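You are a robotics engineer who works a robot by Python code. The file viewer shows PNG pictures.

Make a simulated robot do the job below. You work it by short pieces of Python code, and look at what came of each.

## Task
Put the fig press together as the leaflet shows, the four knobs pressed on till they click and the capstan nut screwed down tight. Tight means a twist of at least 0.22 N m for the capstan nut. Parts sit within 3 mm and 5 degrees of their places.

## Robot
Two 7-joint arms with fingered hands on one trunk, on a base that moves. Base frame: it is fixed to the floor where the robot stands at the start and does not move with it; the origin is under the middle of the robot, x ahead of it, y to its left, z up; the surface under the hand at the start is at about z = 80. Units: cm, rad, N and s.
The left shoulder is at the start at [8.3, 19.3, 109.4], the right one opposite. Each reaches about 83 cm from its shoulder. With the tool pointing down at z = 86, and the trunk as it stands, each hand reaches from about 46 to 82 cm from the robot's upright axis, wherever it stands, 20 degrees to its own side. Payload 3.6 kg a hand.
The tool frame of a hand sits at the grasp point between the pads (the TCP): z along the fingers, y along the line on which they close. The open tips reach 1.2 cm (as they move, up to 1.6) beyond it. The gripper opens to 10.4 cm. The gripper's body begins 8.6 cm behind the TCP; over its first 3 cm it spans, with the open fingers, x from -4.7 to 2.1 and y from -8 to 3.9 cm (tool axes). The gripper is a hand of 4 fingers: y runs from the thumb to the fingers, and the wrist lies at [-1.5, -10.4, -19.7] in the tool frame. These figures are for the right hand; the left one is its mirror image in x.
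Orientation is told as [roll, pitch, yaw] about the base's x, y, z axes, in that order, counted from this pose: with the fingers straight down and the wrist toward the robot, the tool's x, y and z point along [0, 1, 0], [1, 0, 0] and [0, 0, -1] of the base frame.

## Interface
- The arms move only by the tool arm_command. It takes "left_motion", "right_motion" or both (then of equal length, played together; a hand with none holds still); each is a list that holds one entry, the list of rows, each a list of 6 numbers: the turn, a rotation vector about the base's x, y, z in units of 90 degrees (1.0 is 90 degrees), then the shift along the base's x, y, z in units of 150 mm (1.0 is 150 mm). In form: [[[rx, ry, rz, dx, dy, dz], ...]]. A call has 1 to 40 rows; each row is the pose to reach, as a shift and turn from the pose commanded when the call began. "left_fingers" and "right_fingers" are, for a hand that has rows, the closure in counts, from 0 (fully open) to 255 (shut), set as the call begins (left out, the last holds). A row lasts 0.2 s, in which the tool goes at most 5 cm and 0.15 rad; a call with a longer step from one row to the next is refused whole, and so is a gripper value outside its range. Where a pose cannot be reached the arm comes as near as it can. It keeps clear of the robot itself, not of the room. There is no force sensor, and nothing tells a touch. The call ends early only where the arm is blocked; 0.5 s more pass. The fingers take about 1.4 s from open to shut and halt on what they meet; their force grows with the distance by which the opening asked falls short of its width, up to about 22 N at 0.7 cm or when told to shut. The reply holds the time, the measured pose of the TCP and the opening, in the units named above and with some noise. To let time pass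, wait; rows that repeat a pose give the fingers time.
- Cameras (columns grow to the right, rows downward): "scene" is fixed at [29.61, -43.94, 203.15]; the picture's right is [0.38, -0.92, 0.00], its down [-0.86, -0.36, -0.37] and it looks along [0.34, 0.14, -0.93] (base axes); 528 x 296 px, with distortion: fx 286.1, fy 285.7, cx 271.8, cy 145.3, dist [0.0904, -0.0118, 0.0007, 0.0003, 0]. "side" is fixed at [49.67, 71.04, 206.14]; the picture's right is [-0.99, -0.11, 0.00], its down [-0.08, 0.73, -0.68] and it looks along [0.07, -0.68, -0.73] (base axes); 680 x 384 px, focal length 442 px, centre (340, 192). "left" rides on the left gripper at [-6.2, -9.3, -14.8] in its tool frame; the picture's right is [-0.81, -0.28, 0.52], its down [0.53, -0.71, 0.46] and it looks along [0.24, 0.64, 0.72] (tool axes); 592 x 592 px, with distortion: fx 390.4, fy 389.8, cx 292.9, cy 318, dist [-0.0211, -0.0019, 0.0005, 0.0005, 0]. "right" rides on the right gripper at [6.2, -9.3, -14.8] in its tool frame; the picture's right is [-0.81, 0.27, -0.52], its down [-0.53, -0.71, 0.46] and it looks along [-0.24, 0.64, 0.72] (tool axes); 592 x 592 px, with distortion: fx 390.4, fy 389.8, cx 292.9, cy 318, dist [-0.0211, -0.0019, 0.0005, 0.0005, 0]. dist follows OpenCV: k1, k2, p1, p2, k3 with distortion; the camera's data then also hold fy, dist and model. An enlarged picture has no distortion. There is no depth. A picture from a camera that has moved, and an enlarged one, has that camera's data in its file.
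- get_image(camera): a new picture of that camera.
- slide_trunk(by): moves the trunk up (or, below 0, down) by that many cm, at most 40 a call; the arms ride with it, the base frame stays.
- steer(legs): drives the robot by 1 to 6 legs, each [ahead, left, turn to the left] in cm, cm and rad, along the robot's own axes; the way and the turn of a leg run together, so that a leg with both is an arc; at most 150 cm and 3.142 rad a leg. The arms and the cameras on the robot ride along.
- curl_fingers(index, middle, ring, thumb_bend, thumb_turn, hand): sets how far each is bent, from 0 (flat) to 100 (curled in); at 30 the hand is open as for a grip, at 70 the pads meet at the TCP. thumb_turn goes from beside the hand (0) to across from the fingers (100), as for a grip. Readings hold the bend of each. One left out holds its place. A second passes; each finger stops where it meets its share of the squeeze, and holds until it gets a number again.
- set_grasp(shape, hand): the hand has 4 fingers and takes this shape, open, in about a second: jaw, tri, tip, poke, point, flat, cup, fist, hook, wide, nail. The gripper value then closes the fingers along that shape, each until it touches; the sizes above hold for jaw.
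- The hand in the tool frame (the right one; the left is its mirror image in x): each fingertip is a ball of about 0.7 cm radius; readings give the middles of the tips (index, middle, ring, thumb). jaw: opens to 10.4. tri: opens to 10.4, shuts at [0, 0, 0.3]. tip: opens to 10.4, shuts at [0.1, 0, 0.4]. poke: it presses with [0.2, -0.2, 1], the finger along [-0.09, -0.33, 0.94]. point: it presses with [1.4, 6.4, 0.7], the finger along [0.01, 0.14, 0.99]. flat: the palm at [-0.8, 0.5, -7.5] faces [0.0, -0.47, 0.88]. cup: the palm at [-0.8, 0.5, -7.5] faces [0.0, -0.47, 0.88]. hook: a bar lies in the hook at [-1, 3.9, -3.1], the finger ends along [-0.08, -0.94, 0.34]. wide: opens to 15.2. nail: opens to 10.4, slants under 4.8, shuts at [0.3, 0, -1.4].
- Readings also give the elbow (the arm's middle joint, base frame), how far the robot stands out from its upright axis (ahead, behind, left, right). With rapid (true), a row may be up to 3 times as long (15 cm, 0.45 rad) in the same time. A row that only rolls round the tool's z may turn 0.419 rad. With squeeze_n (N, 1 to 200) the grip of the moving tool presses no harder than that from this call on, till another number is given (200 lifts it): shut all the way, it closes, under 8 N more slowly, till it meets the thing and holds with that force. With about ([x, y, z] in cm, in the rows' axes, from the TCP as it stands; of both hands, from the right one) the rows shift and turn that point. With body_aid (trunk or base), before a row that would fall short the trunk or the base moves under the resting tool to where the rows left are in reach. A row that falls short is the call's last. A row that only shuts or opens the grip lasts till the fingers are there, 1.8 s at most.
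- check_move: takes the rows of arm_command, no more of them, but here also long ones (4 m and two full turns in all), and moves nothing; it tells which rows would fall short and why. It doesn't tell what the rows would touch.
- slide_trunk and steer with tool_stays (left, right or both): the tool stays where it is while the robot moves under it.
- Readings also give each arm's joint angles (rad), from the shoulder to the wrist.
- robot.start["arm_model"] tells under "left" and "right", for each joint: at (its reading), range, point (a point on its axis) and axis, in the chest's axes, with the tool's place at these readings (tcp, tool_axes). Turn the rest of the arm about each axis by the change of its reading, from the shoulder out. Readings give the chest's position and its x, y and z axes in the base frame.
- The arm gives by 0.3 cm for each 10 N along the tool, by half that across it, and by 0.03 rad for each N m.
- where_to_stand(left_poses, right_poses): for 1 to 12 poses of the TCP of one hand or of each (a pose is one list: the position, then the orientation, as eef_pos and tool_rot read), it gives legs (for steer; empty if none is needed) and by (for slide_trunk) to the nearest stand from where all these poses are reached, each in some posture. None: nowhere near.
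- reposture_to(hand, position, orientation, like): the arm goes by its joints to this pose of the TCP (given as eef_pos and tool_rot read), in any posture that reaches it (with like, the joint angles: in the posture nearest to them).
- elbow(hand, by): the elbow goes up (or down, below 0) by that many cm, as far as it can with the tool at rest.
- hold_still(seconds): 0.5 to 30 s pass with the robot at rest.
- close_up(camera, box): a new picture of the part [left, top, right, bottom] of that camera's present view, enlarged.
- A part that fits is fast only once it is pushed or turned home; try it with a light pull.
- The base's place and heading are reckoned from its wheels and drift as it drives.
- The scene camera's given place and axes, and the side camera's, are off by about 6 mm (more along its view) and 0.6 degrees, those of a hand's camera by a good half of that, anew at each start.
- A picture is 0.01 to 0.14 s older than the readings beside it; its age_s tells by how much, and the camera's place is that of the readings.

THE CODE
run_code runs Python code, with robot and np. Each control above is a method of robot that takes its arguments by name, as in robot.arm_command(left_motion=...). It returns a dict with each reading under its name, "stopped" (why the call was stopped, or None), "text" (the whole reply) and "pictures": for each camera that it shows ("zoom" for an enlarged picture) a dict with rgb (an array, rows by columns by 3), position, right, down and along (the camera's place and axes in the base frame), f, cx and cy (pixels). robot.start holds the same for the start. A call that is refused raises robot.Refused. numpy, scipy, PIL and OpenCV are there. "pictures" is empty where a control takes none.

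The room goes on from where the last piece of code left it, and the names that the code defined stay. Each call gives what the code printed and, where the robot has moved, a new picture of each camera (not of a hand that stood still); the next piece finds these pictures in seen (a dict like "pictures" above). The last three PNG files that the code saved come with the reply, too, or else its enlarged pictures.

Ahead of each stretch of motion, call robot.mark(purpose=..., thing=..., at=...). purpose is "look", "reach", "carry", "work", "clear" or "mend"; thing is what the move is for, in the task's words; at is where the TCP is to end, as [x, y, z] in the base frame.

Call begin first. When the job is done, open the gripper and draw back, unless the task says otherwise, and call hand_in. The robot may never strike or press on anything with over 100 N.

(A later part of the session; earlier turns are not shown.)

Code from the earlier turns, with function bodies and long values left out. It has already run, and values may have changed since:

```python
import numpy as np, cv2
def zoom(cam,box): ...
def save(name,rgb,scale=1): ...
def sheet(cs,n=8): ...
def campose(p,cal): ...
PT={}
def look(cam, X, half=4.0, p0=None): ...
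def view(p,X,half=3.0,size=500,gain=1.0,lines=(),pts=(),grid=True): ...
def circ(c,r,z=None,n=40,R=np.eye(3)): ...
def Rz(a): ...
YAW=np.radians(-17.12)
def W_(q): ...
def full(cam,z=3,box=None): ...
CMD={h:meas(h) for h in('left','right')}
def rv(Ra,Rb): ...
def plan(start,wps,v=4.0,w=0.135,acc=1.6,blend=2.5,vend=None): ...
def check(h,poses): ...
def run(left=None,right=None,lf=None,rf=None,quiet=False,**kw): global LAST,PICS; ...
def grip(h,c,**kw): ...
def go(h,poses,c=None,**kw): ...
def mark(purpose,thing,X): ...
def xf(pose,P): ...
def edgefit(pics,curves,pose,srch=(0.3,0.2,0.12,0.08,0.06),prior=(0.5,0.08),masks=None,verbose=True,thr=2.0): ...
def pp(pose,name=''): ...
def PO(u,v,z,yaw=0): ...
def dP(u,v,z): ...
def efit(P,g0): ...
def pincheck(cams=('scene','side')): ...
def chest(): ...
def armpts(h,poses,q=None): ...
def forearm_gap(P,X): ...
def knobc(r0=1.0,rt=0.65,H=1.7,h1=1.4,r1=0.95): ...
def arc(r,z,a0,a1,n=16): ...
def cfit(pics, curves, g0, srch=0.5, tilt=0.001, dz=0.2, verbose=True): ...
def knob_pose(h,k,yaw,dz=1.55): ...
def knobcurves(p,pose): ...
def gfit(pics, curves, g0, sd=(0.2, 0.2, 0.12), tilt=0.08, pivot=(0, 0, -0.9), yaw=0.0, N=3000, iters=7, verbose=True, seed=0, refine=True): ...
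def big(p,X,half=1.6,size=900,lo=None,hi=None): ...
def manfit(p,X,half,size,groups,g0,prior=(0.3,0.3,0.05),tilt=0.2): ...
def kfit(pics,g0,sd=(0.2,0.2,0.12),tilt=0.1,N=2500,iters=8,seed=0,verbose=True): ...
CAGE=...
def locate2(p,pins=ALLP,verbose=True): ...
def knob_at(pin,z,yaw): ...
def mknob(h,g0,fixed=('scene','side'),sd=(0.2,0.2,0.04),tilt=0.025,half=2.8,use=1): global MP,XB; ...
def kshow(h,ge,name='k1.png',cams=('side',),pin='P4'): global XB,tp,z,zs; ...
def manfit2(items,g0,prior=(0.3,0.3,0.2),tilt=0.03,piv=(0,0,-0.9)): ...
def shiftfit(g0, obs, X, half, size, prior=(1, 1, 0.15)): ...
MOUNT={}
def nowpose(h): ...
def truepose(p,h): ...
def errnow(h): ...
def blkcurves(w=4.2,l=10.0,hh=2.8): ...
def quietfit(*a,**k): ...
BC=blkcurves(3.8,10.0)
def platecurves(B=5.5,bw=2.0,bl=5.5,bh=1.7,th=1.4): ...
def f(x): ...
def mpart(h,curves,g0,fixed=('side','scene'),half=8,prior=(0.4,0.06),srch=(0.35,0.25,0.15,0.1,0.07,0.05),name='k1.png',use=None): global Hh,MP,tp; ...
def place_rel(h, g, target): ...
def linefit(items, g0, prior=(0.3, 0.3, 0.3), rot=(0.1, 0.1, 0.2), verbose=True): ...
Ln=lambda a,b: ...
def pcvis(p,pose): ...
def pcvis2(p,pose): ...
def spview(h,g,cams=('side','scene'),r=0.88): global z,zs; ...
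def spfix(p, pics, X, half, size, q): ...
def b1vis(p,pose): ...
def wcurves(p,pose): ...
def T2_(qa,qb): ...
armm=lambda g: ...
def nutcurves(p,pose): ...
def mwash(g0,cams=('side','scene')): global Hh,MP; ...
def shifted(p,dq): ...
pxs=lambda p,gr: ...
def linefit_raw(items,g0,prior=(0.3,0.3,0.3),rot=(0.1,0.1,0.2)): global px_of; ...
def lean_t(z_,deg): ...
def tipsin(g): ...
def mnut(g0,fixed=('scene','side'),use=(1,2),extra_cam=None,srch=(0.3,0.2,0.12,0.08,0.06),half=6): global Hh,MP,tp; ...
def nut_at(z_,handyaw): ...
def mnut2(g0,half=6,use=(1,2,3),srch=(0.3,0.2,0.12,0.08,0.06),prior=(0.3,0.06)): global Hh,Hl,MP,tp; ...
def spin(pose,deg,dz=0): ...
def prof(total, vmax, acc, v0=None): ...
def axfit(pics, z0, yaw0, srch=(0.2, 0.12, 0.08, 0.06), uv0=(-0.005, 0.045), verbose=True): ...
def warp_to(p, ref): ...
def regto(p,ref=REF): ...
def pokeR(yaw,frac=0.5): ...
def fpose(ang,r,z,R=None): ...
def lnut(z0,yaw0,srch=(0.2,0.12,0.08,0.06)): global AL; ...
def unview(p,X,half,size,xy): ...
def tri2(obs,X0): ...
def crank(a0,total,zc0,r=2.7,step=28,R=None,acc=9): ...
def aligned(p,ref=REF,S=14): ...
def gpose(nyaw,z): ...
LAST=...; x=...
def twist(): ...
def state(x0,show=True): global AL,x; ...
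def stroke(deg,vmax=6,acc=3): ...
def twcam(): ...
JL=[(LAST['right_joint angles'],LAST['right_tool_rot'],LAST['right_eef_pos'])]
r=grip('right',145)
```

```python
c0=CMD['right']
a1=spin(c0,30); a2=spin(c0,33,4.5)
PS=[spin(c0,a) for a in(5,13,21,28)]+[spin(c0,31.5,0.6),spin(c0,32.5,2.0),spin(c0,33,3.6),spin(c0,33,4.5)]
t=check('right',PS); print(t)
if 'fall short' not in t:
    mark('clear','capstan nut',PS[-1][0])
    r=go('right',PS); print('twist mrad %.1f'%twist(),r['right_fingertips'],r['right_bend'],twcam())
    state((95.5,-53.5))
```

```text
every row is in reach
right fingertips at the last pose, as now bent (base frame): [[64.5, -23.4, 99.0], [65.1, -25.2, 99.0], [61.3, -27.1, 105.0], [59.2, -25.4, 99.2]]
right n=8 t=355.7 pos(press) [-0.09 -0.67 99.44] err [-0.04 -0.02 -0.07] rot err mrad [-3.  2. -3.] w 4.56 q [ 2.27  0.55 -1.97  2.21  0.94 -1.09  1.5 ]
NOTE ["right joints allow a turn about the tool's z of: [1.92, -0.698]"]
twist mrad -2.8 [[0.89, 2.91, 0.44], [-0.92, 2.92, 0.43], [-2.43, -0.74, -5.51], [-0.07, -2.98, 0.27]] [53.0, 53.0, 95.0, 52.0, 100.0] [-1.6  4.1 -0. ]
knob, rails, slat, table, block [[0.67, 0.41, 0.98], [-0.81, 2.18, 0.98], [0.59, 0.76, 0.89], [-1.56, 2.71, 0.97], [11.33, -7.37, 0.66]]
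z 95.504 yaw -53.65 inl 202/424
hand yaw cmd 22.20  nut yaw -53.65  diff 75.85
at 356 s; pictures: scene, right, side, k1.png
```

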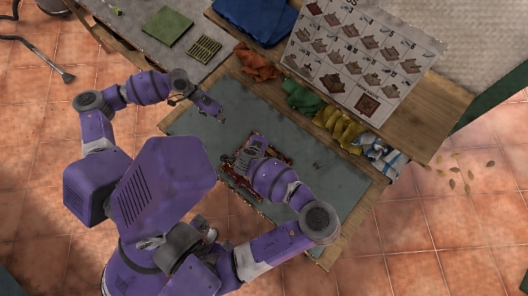

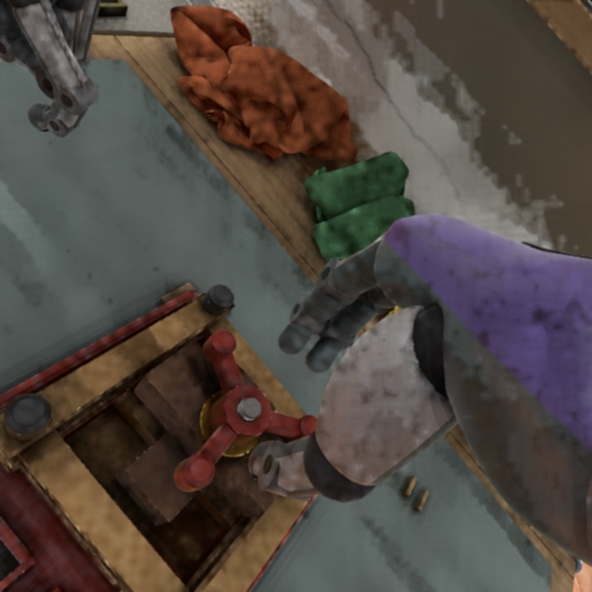

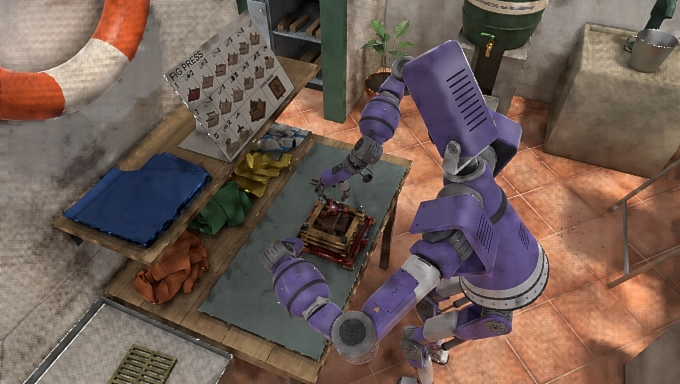

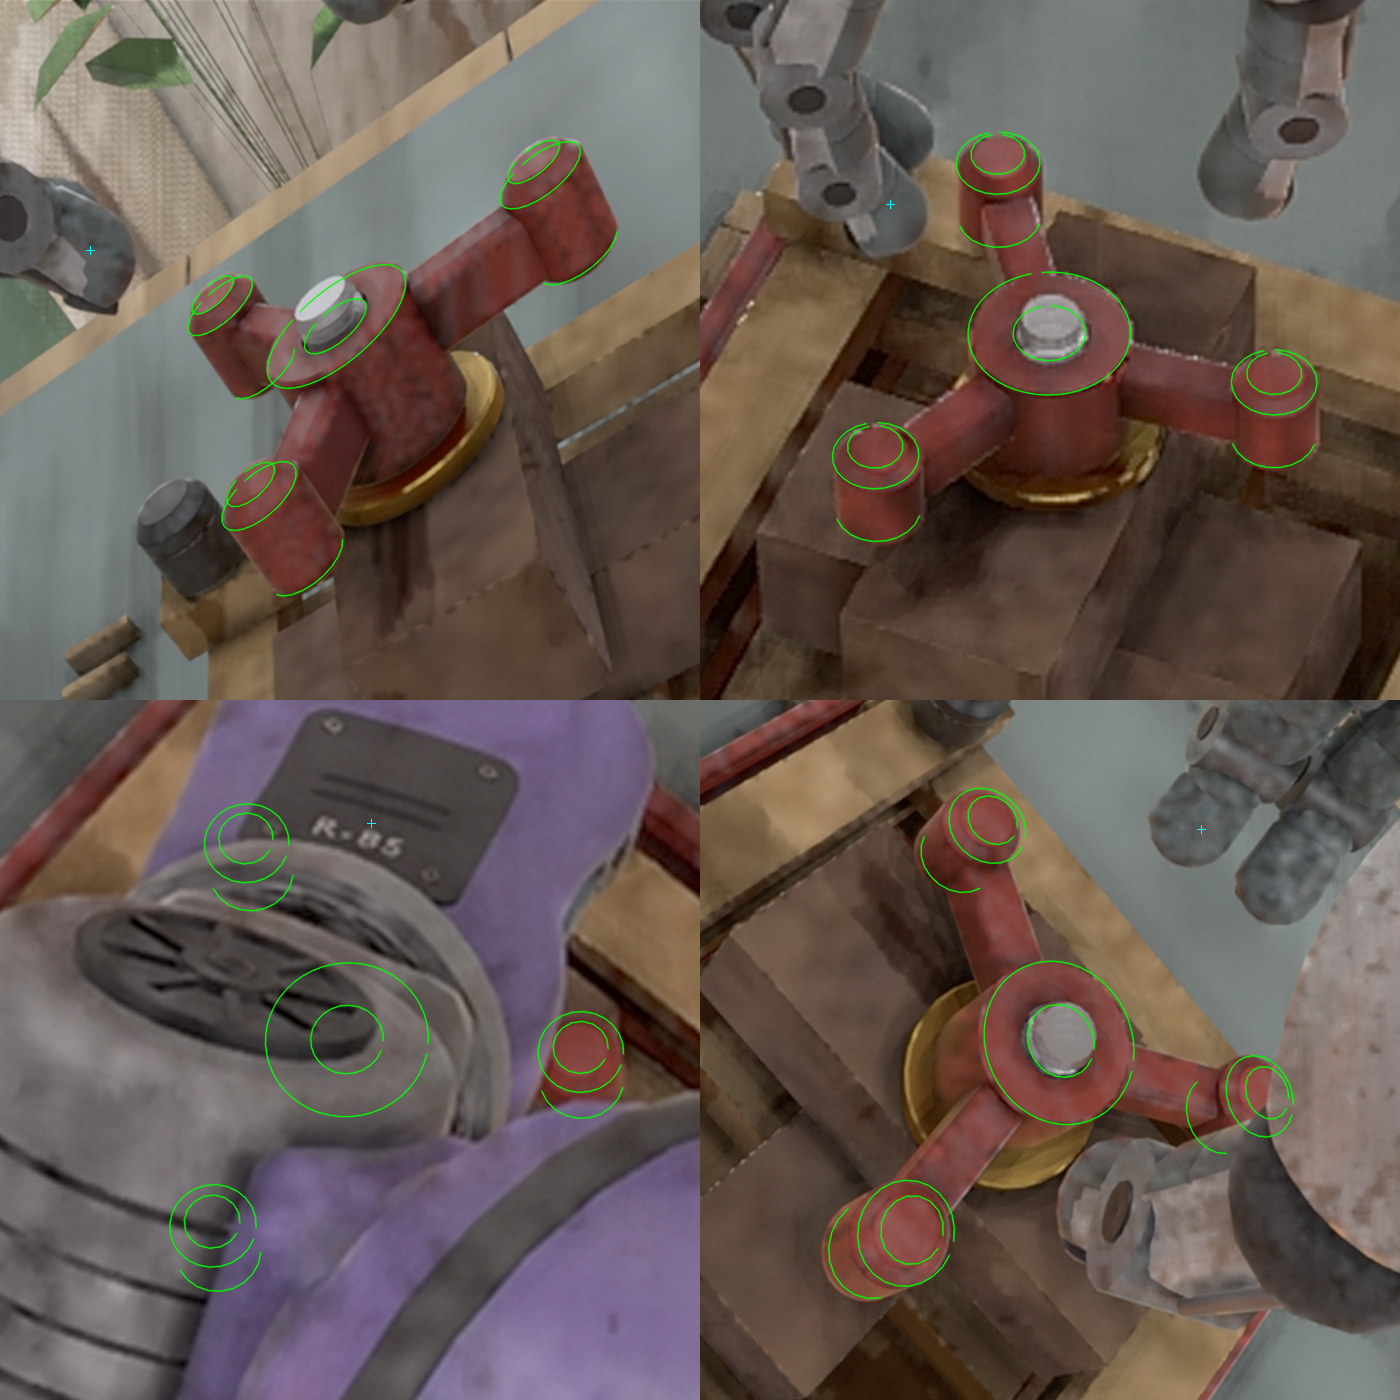

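```python
Hh=full('right'); locate2(Hh); Hl=full('left'); locate2(Hl)
ZS=[look(c,W_([0,0,90]),12) for c in('side','scene')]
PICS4=[Hh,Hl]+ZS
print(type(BC), len(BC) if not callable(BC) else '')
b2=edgefit([Hh,Hl,ZS[0]],BC,PO(0,0.03,92.85,1.2),srch=(0.25,0.15,0.1,0.07,0.05),prior=(0.3,0.05)); pp(b2,'block2')
b1=edgefit([Hh,Hl,ZS[0]],b1vis,PO(0,0.03,90.05,-89.4),srch=(0.25,0.15,0.1,0.07,0.05),prior=(0.3,0.05)); pp(b1,'block1')
L=[xf(b2,c) for c in (BC(Hh,b2) if callable(BC) else BC)]+[xf(b1,c) for c in (BC(Hh,b1) if callable(BC) else BC)]+CAGE+[circ(np.r_[PT[k][:2],91.2],0.55) for k in('P1','P2','P3','P4')]
L+=[xf(PO(0,0.03,87.28,1.7),c) for c in pcvis2(Hh,None)]
save('k1.png',sheet([view(p,W_([0,0,90]),11,900,1.4,lines=L,grid=False) for p in PICS4[:2]],2))
save('k2.png',sheet([view(p,W_([0,0,89]),13,900,1.4,lines=L,grid=False) for p in PICS4[2:]],2))
```

```text
cage edges 140/159 dv [ 0.1  -0.09 -0.04] [-1.  -0.1 -1.7]
cage edges 195/209 dv [ 0.02 -0.1  -0.15] [-4.6 -0.6 -0.2]
<class 'function'> 
inliers ['right 60/92', 'left 63/125', 'side 50/130'] sd [0.003 0.007 0.006] [0.08 0.11 0.07]
block2 pos [ 0.003  0.158 92.929] yaw 2.01 up-axis lean deg (u,v) [ 0.07 -0.69]
inliers ['right 24/38', 'left 24/36', 'side 55/74'] sd [0.006 0.012 0.017] [0.21 0.23 0.17]
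block1 pos [-0.076 -0.013 90.041] yaw -89.89 up-axis lean deg (u,v) [ 0.95 -0.18]
at 356 s; pictures: k1.png, k2.png
```

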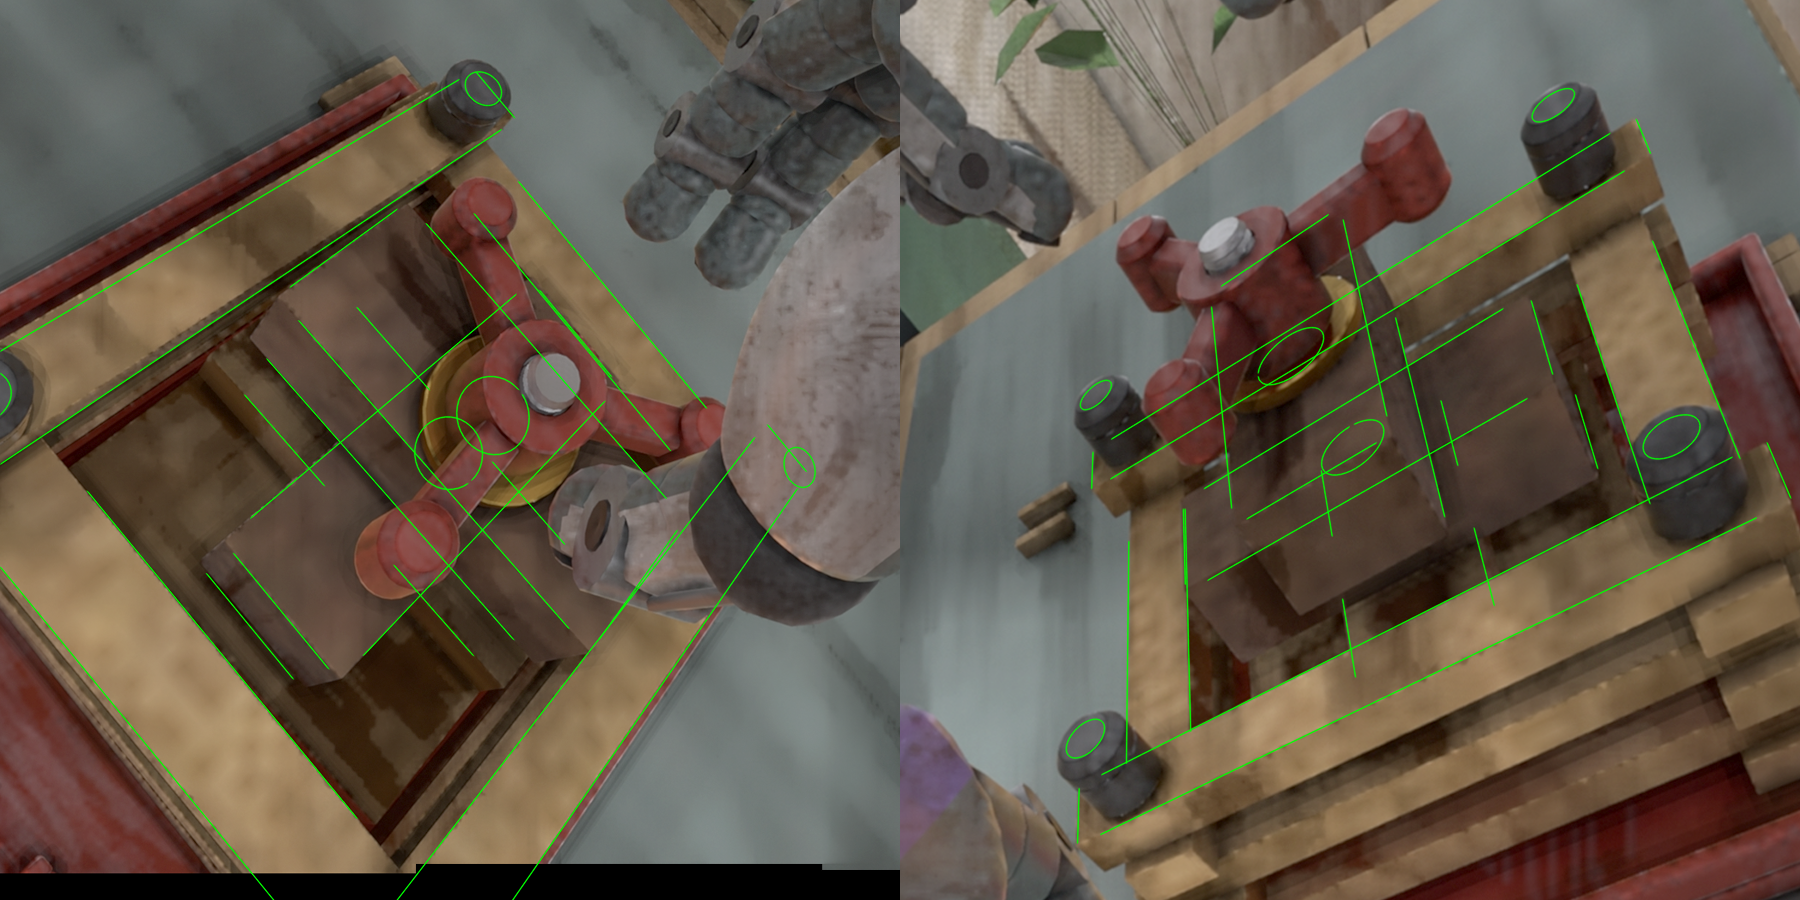

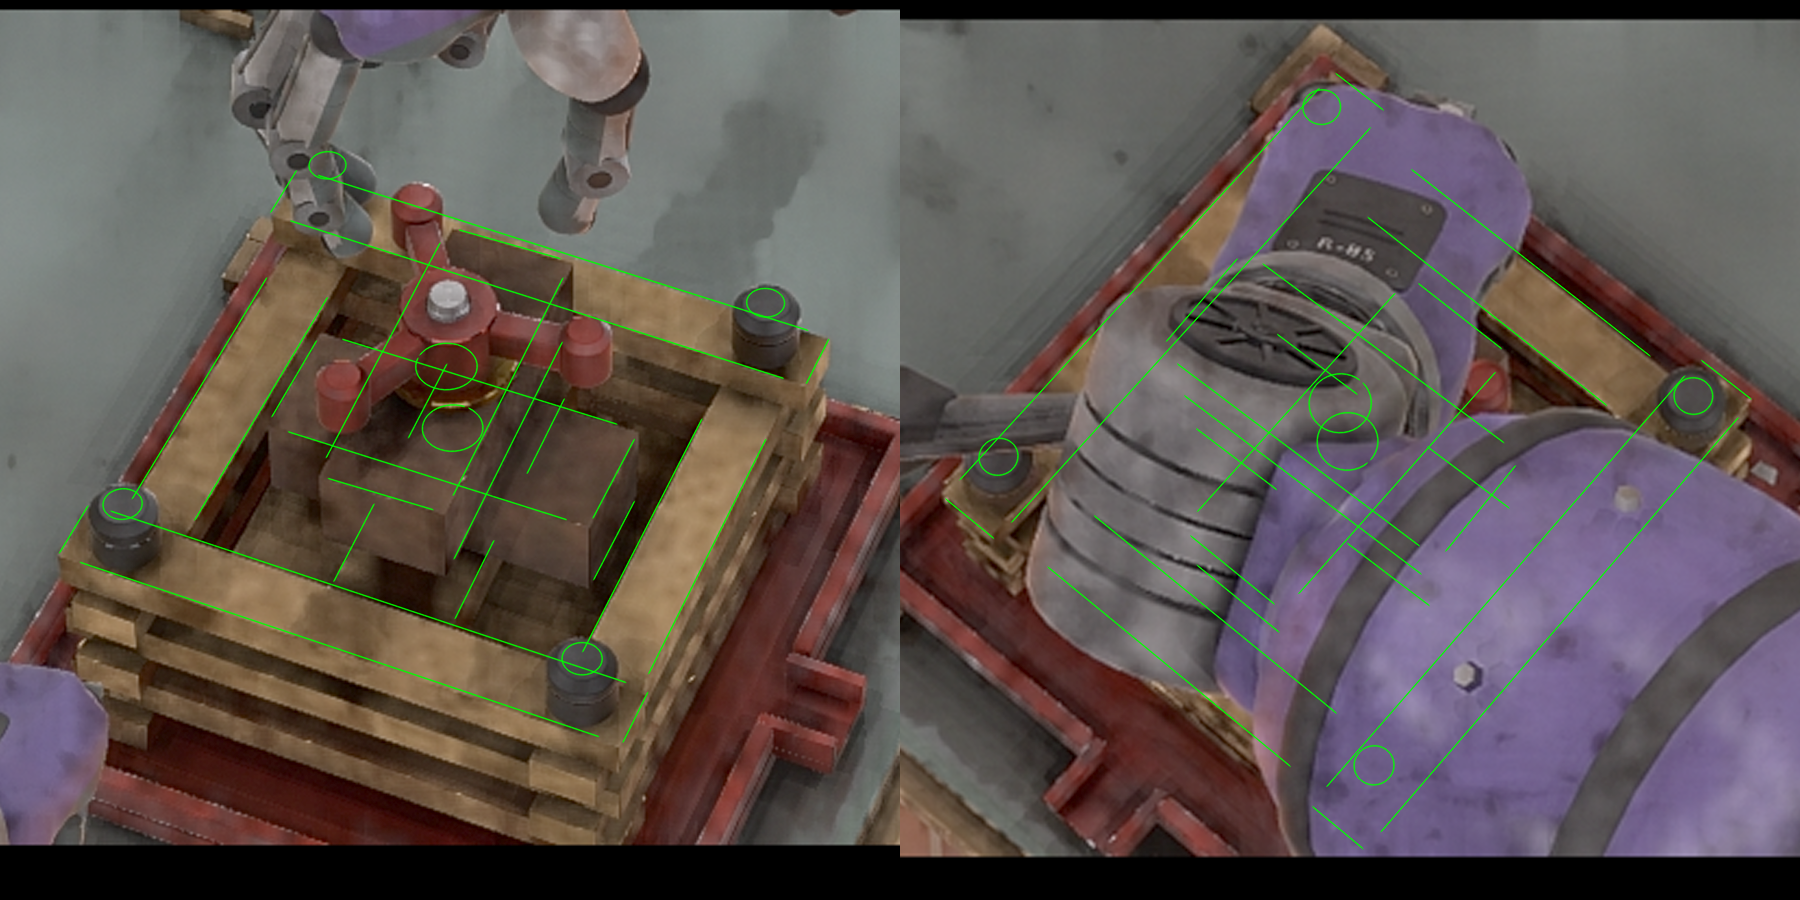

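```python
pr,Rr=CMD['right']; pl,Rl=CMD['left']
PR=plan(CMD['right'],[(pr+dP(-0.5,-2,3.5),Rr,3.0),(W_([-4,-23,106]),Rr,4.0)])
PL=plan(CMD['left'],[(pl+dP(-3,4,7),Rl,1.4)])
tr,tl=check('right',PR),check('left',PL); print(len(PR),len(PL),tr,tl,sep='\n')
if 'fall short' not in tr+tl:
    mark('clear','fig press',PR[-1][0])
    r=run(left=PL,right=PR,lf=0,rf=0)
    ZS=[look(c,W_([0,0,88]),15) for c in('side','scene')]
    save('k1.png',sheet([view(p,W_([0,0,88]),15,900,1.4,grid=False) for p in ZS],2))
    zl_=zoom('side',[150,10,310,170]); zc_=zoom('scene',[275,0,445,135])
    save('k2.png',zl_['rgb'],2); save('k3.png',zc_['rgb'],3)
```

```text
9
7
every row is in reach
right fingertips at the last pose, as now bent (base frame): [[54.3, -43.7, 105.5], [54.4, -45.5, 105.5], [51.0, -47.4, 111.4], [48.5, -45.1, 105.6]]
every row is in reach
left fingertips at the last pose, as now bent (base frame): [[68.0, 0.1, 102.2], [69.1, 3.9, 105.9], [70.7, 4.1, 106.8], [68.3, 7.0, 102.3]]
left n=9 t=358.6 pos(press) [ -1.97  28.08 101.26] err [0.03 0.08 0.26] rot err mrad [-4.  4.  3.] w 10.24 q [ 1.4   1.35 -0.92  1.88  1.97 -1.24 -0.88]
right n=9 t=358.6 pos(press) [ -3.94 -22.96 105.83] err [ 0.06  0.04 -0.17] rot err mrad [-3.  3. -5.] w 9.8 q [ 2.56  1.44 -2.01  2.4   1.34 -1.07  0.65]
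NOTE ["left joints allow a turn about the tool's z of: [2.618, -3.491]", "right joints allow a turn about the tool's z of: [2.094, -3.665]"]
at 359 s; pictures: scene, right, left, side, k1.png, k2.png, k3.png
```

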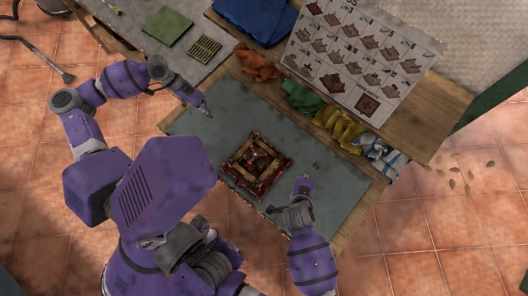

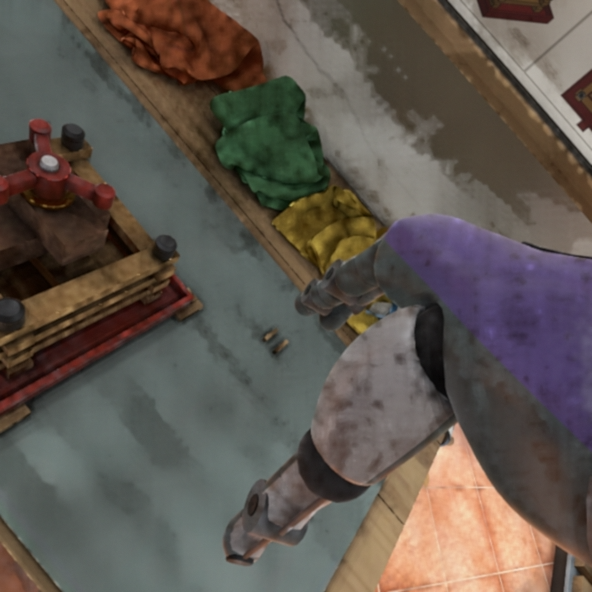

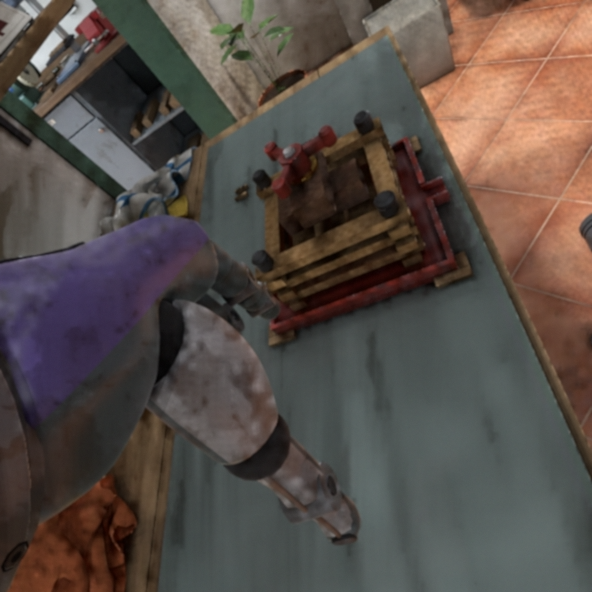

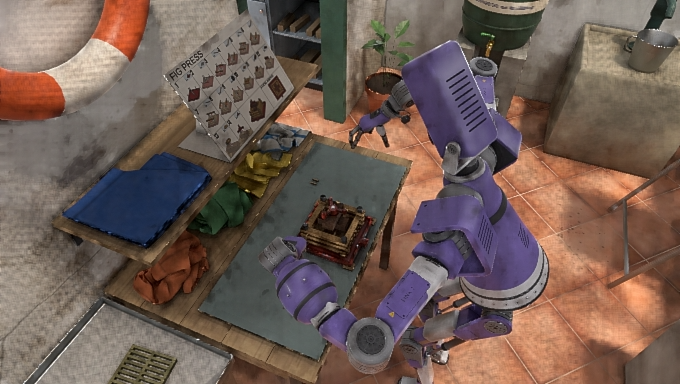

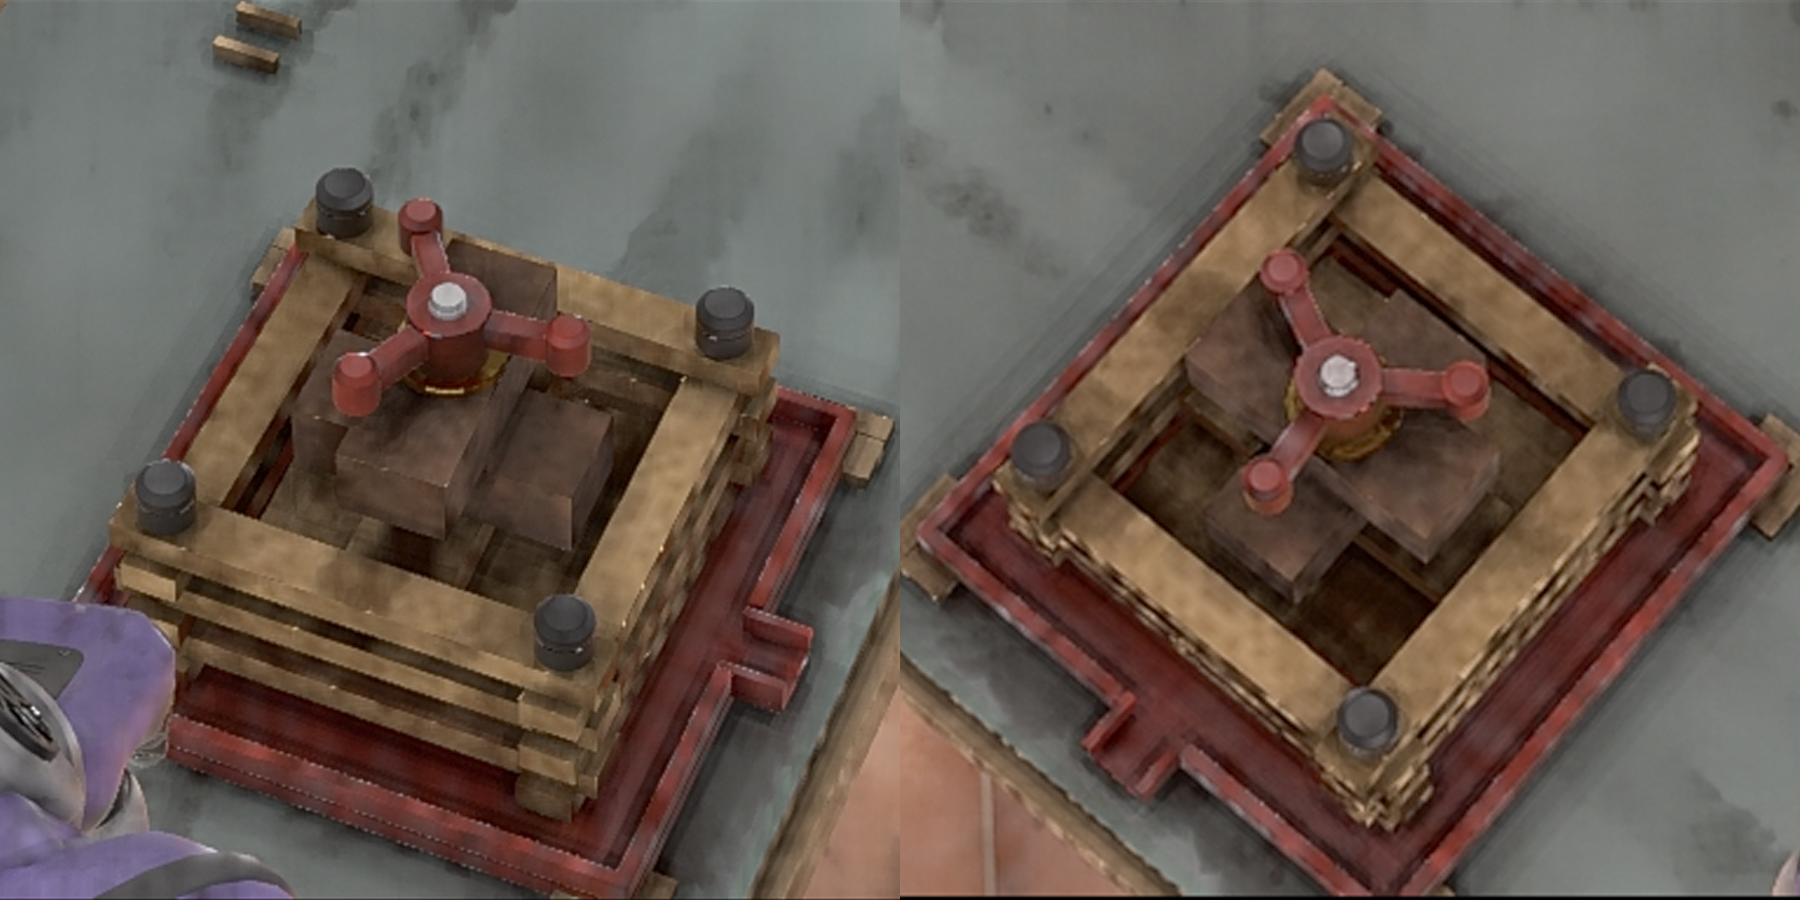

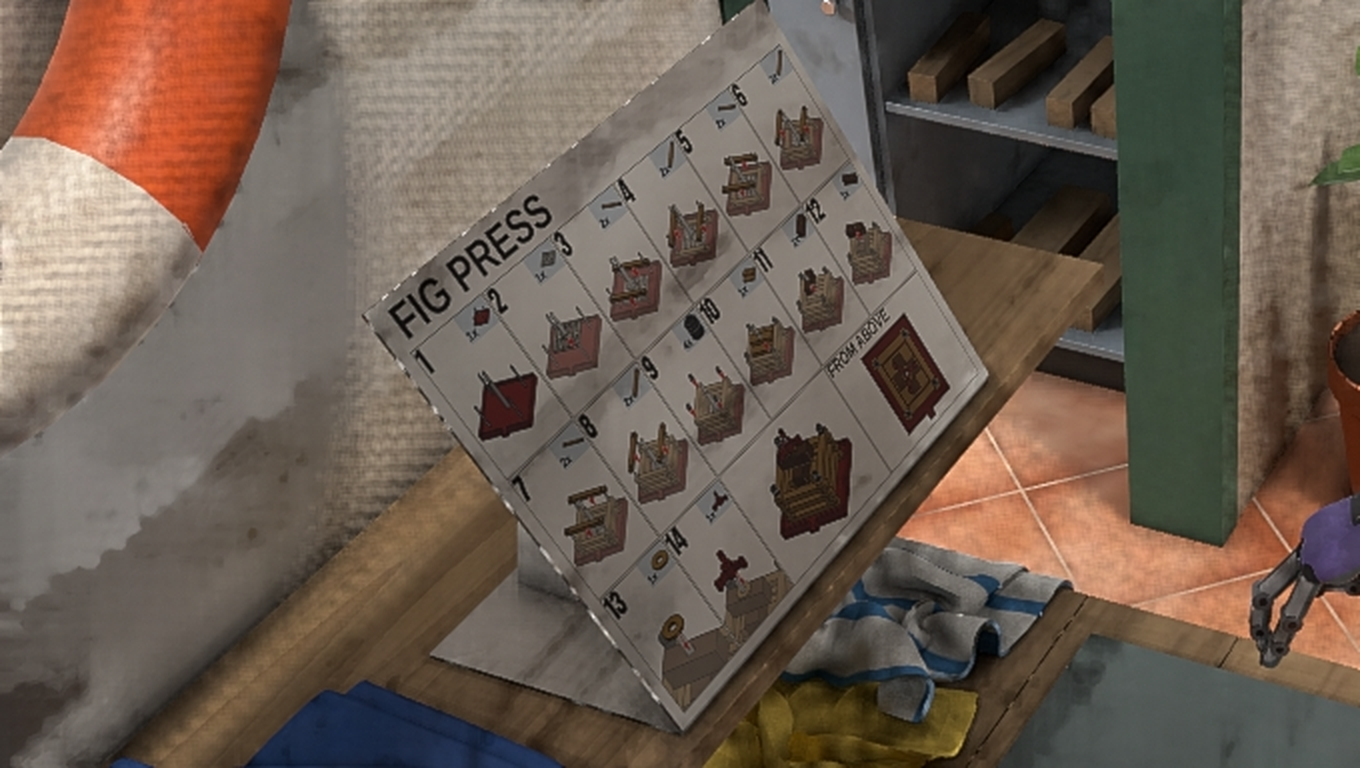

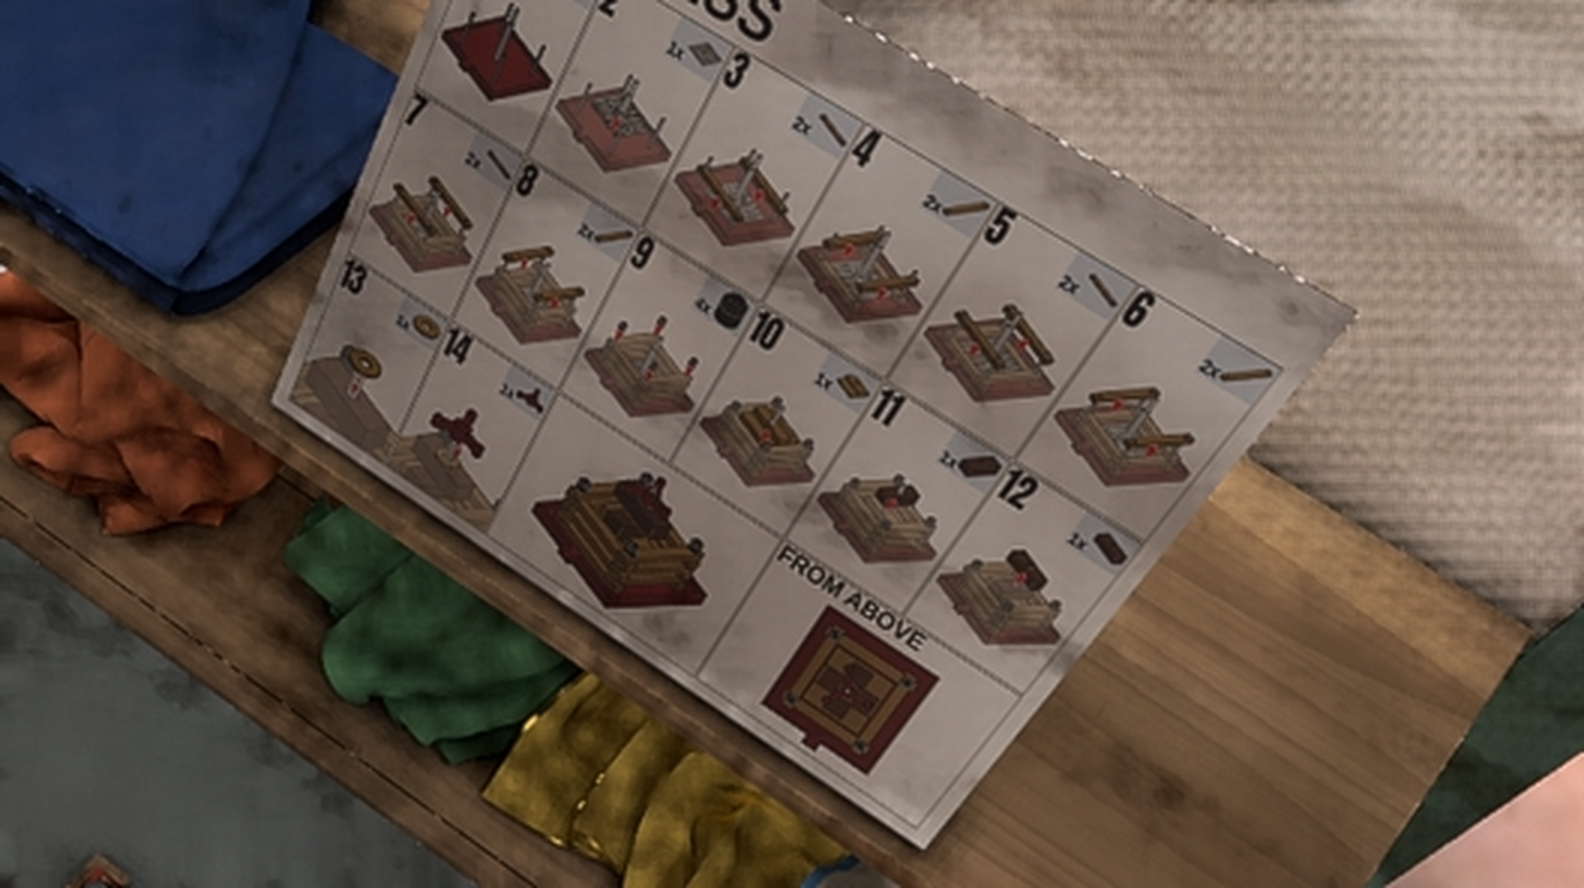

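Request:
hand_in()

```text
Handed in.
```

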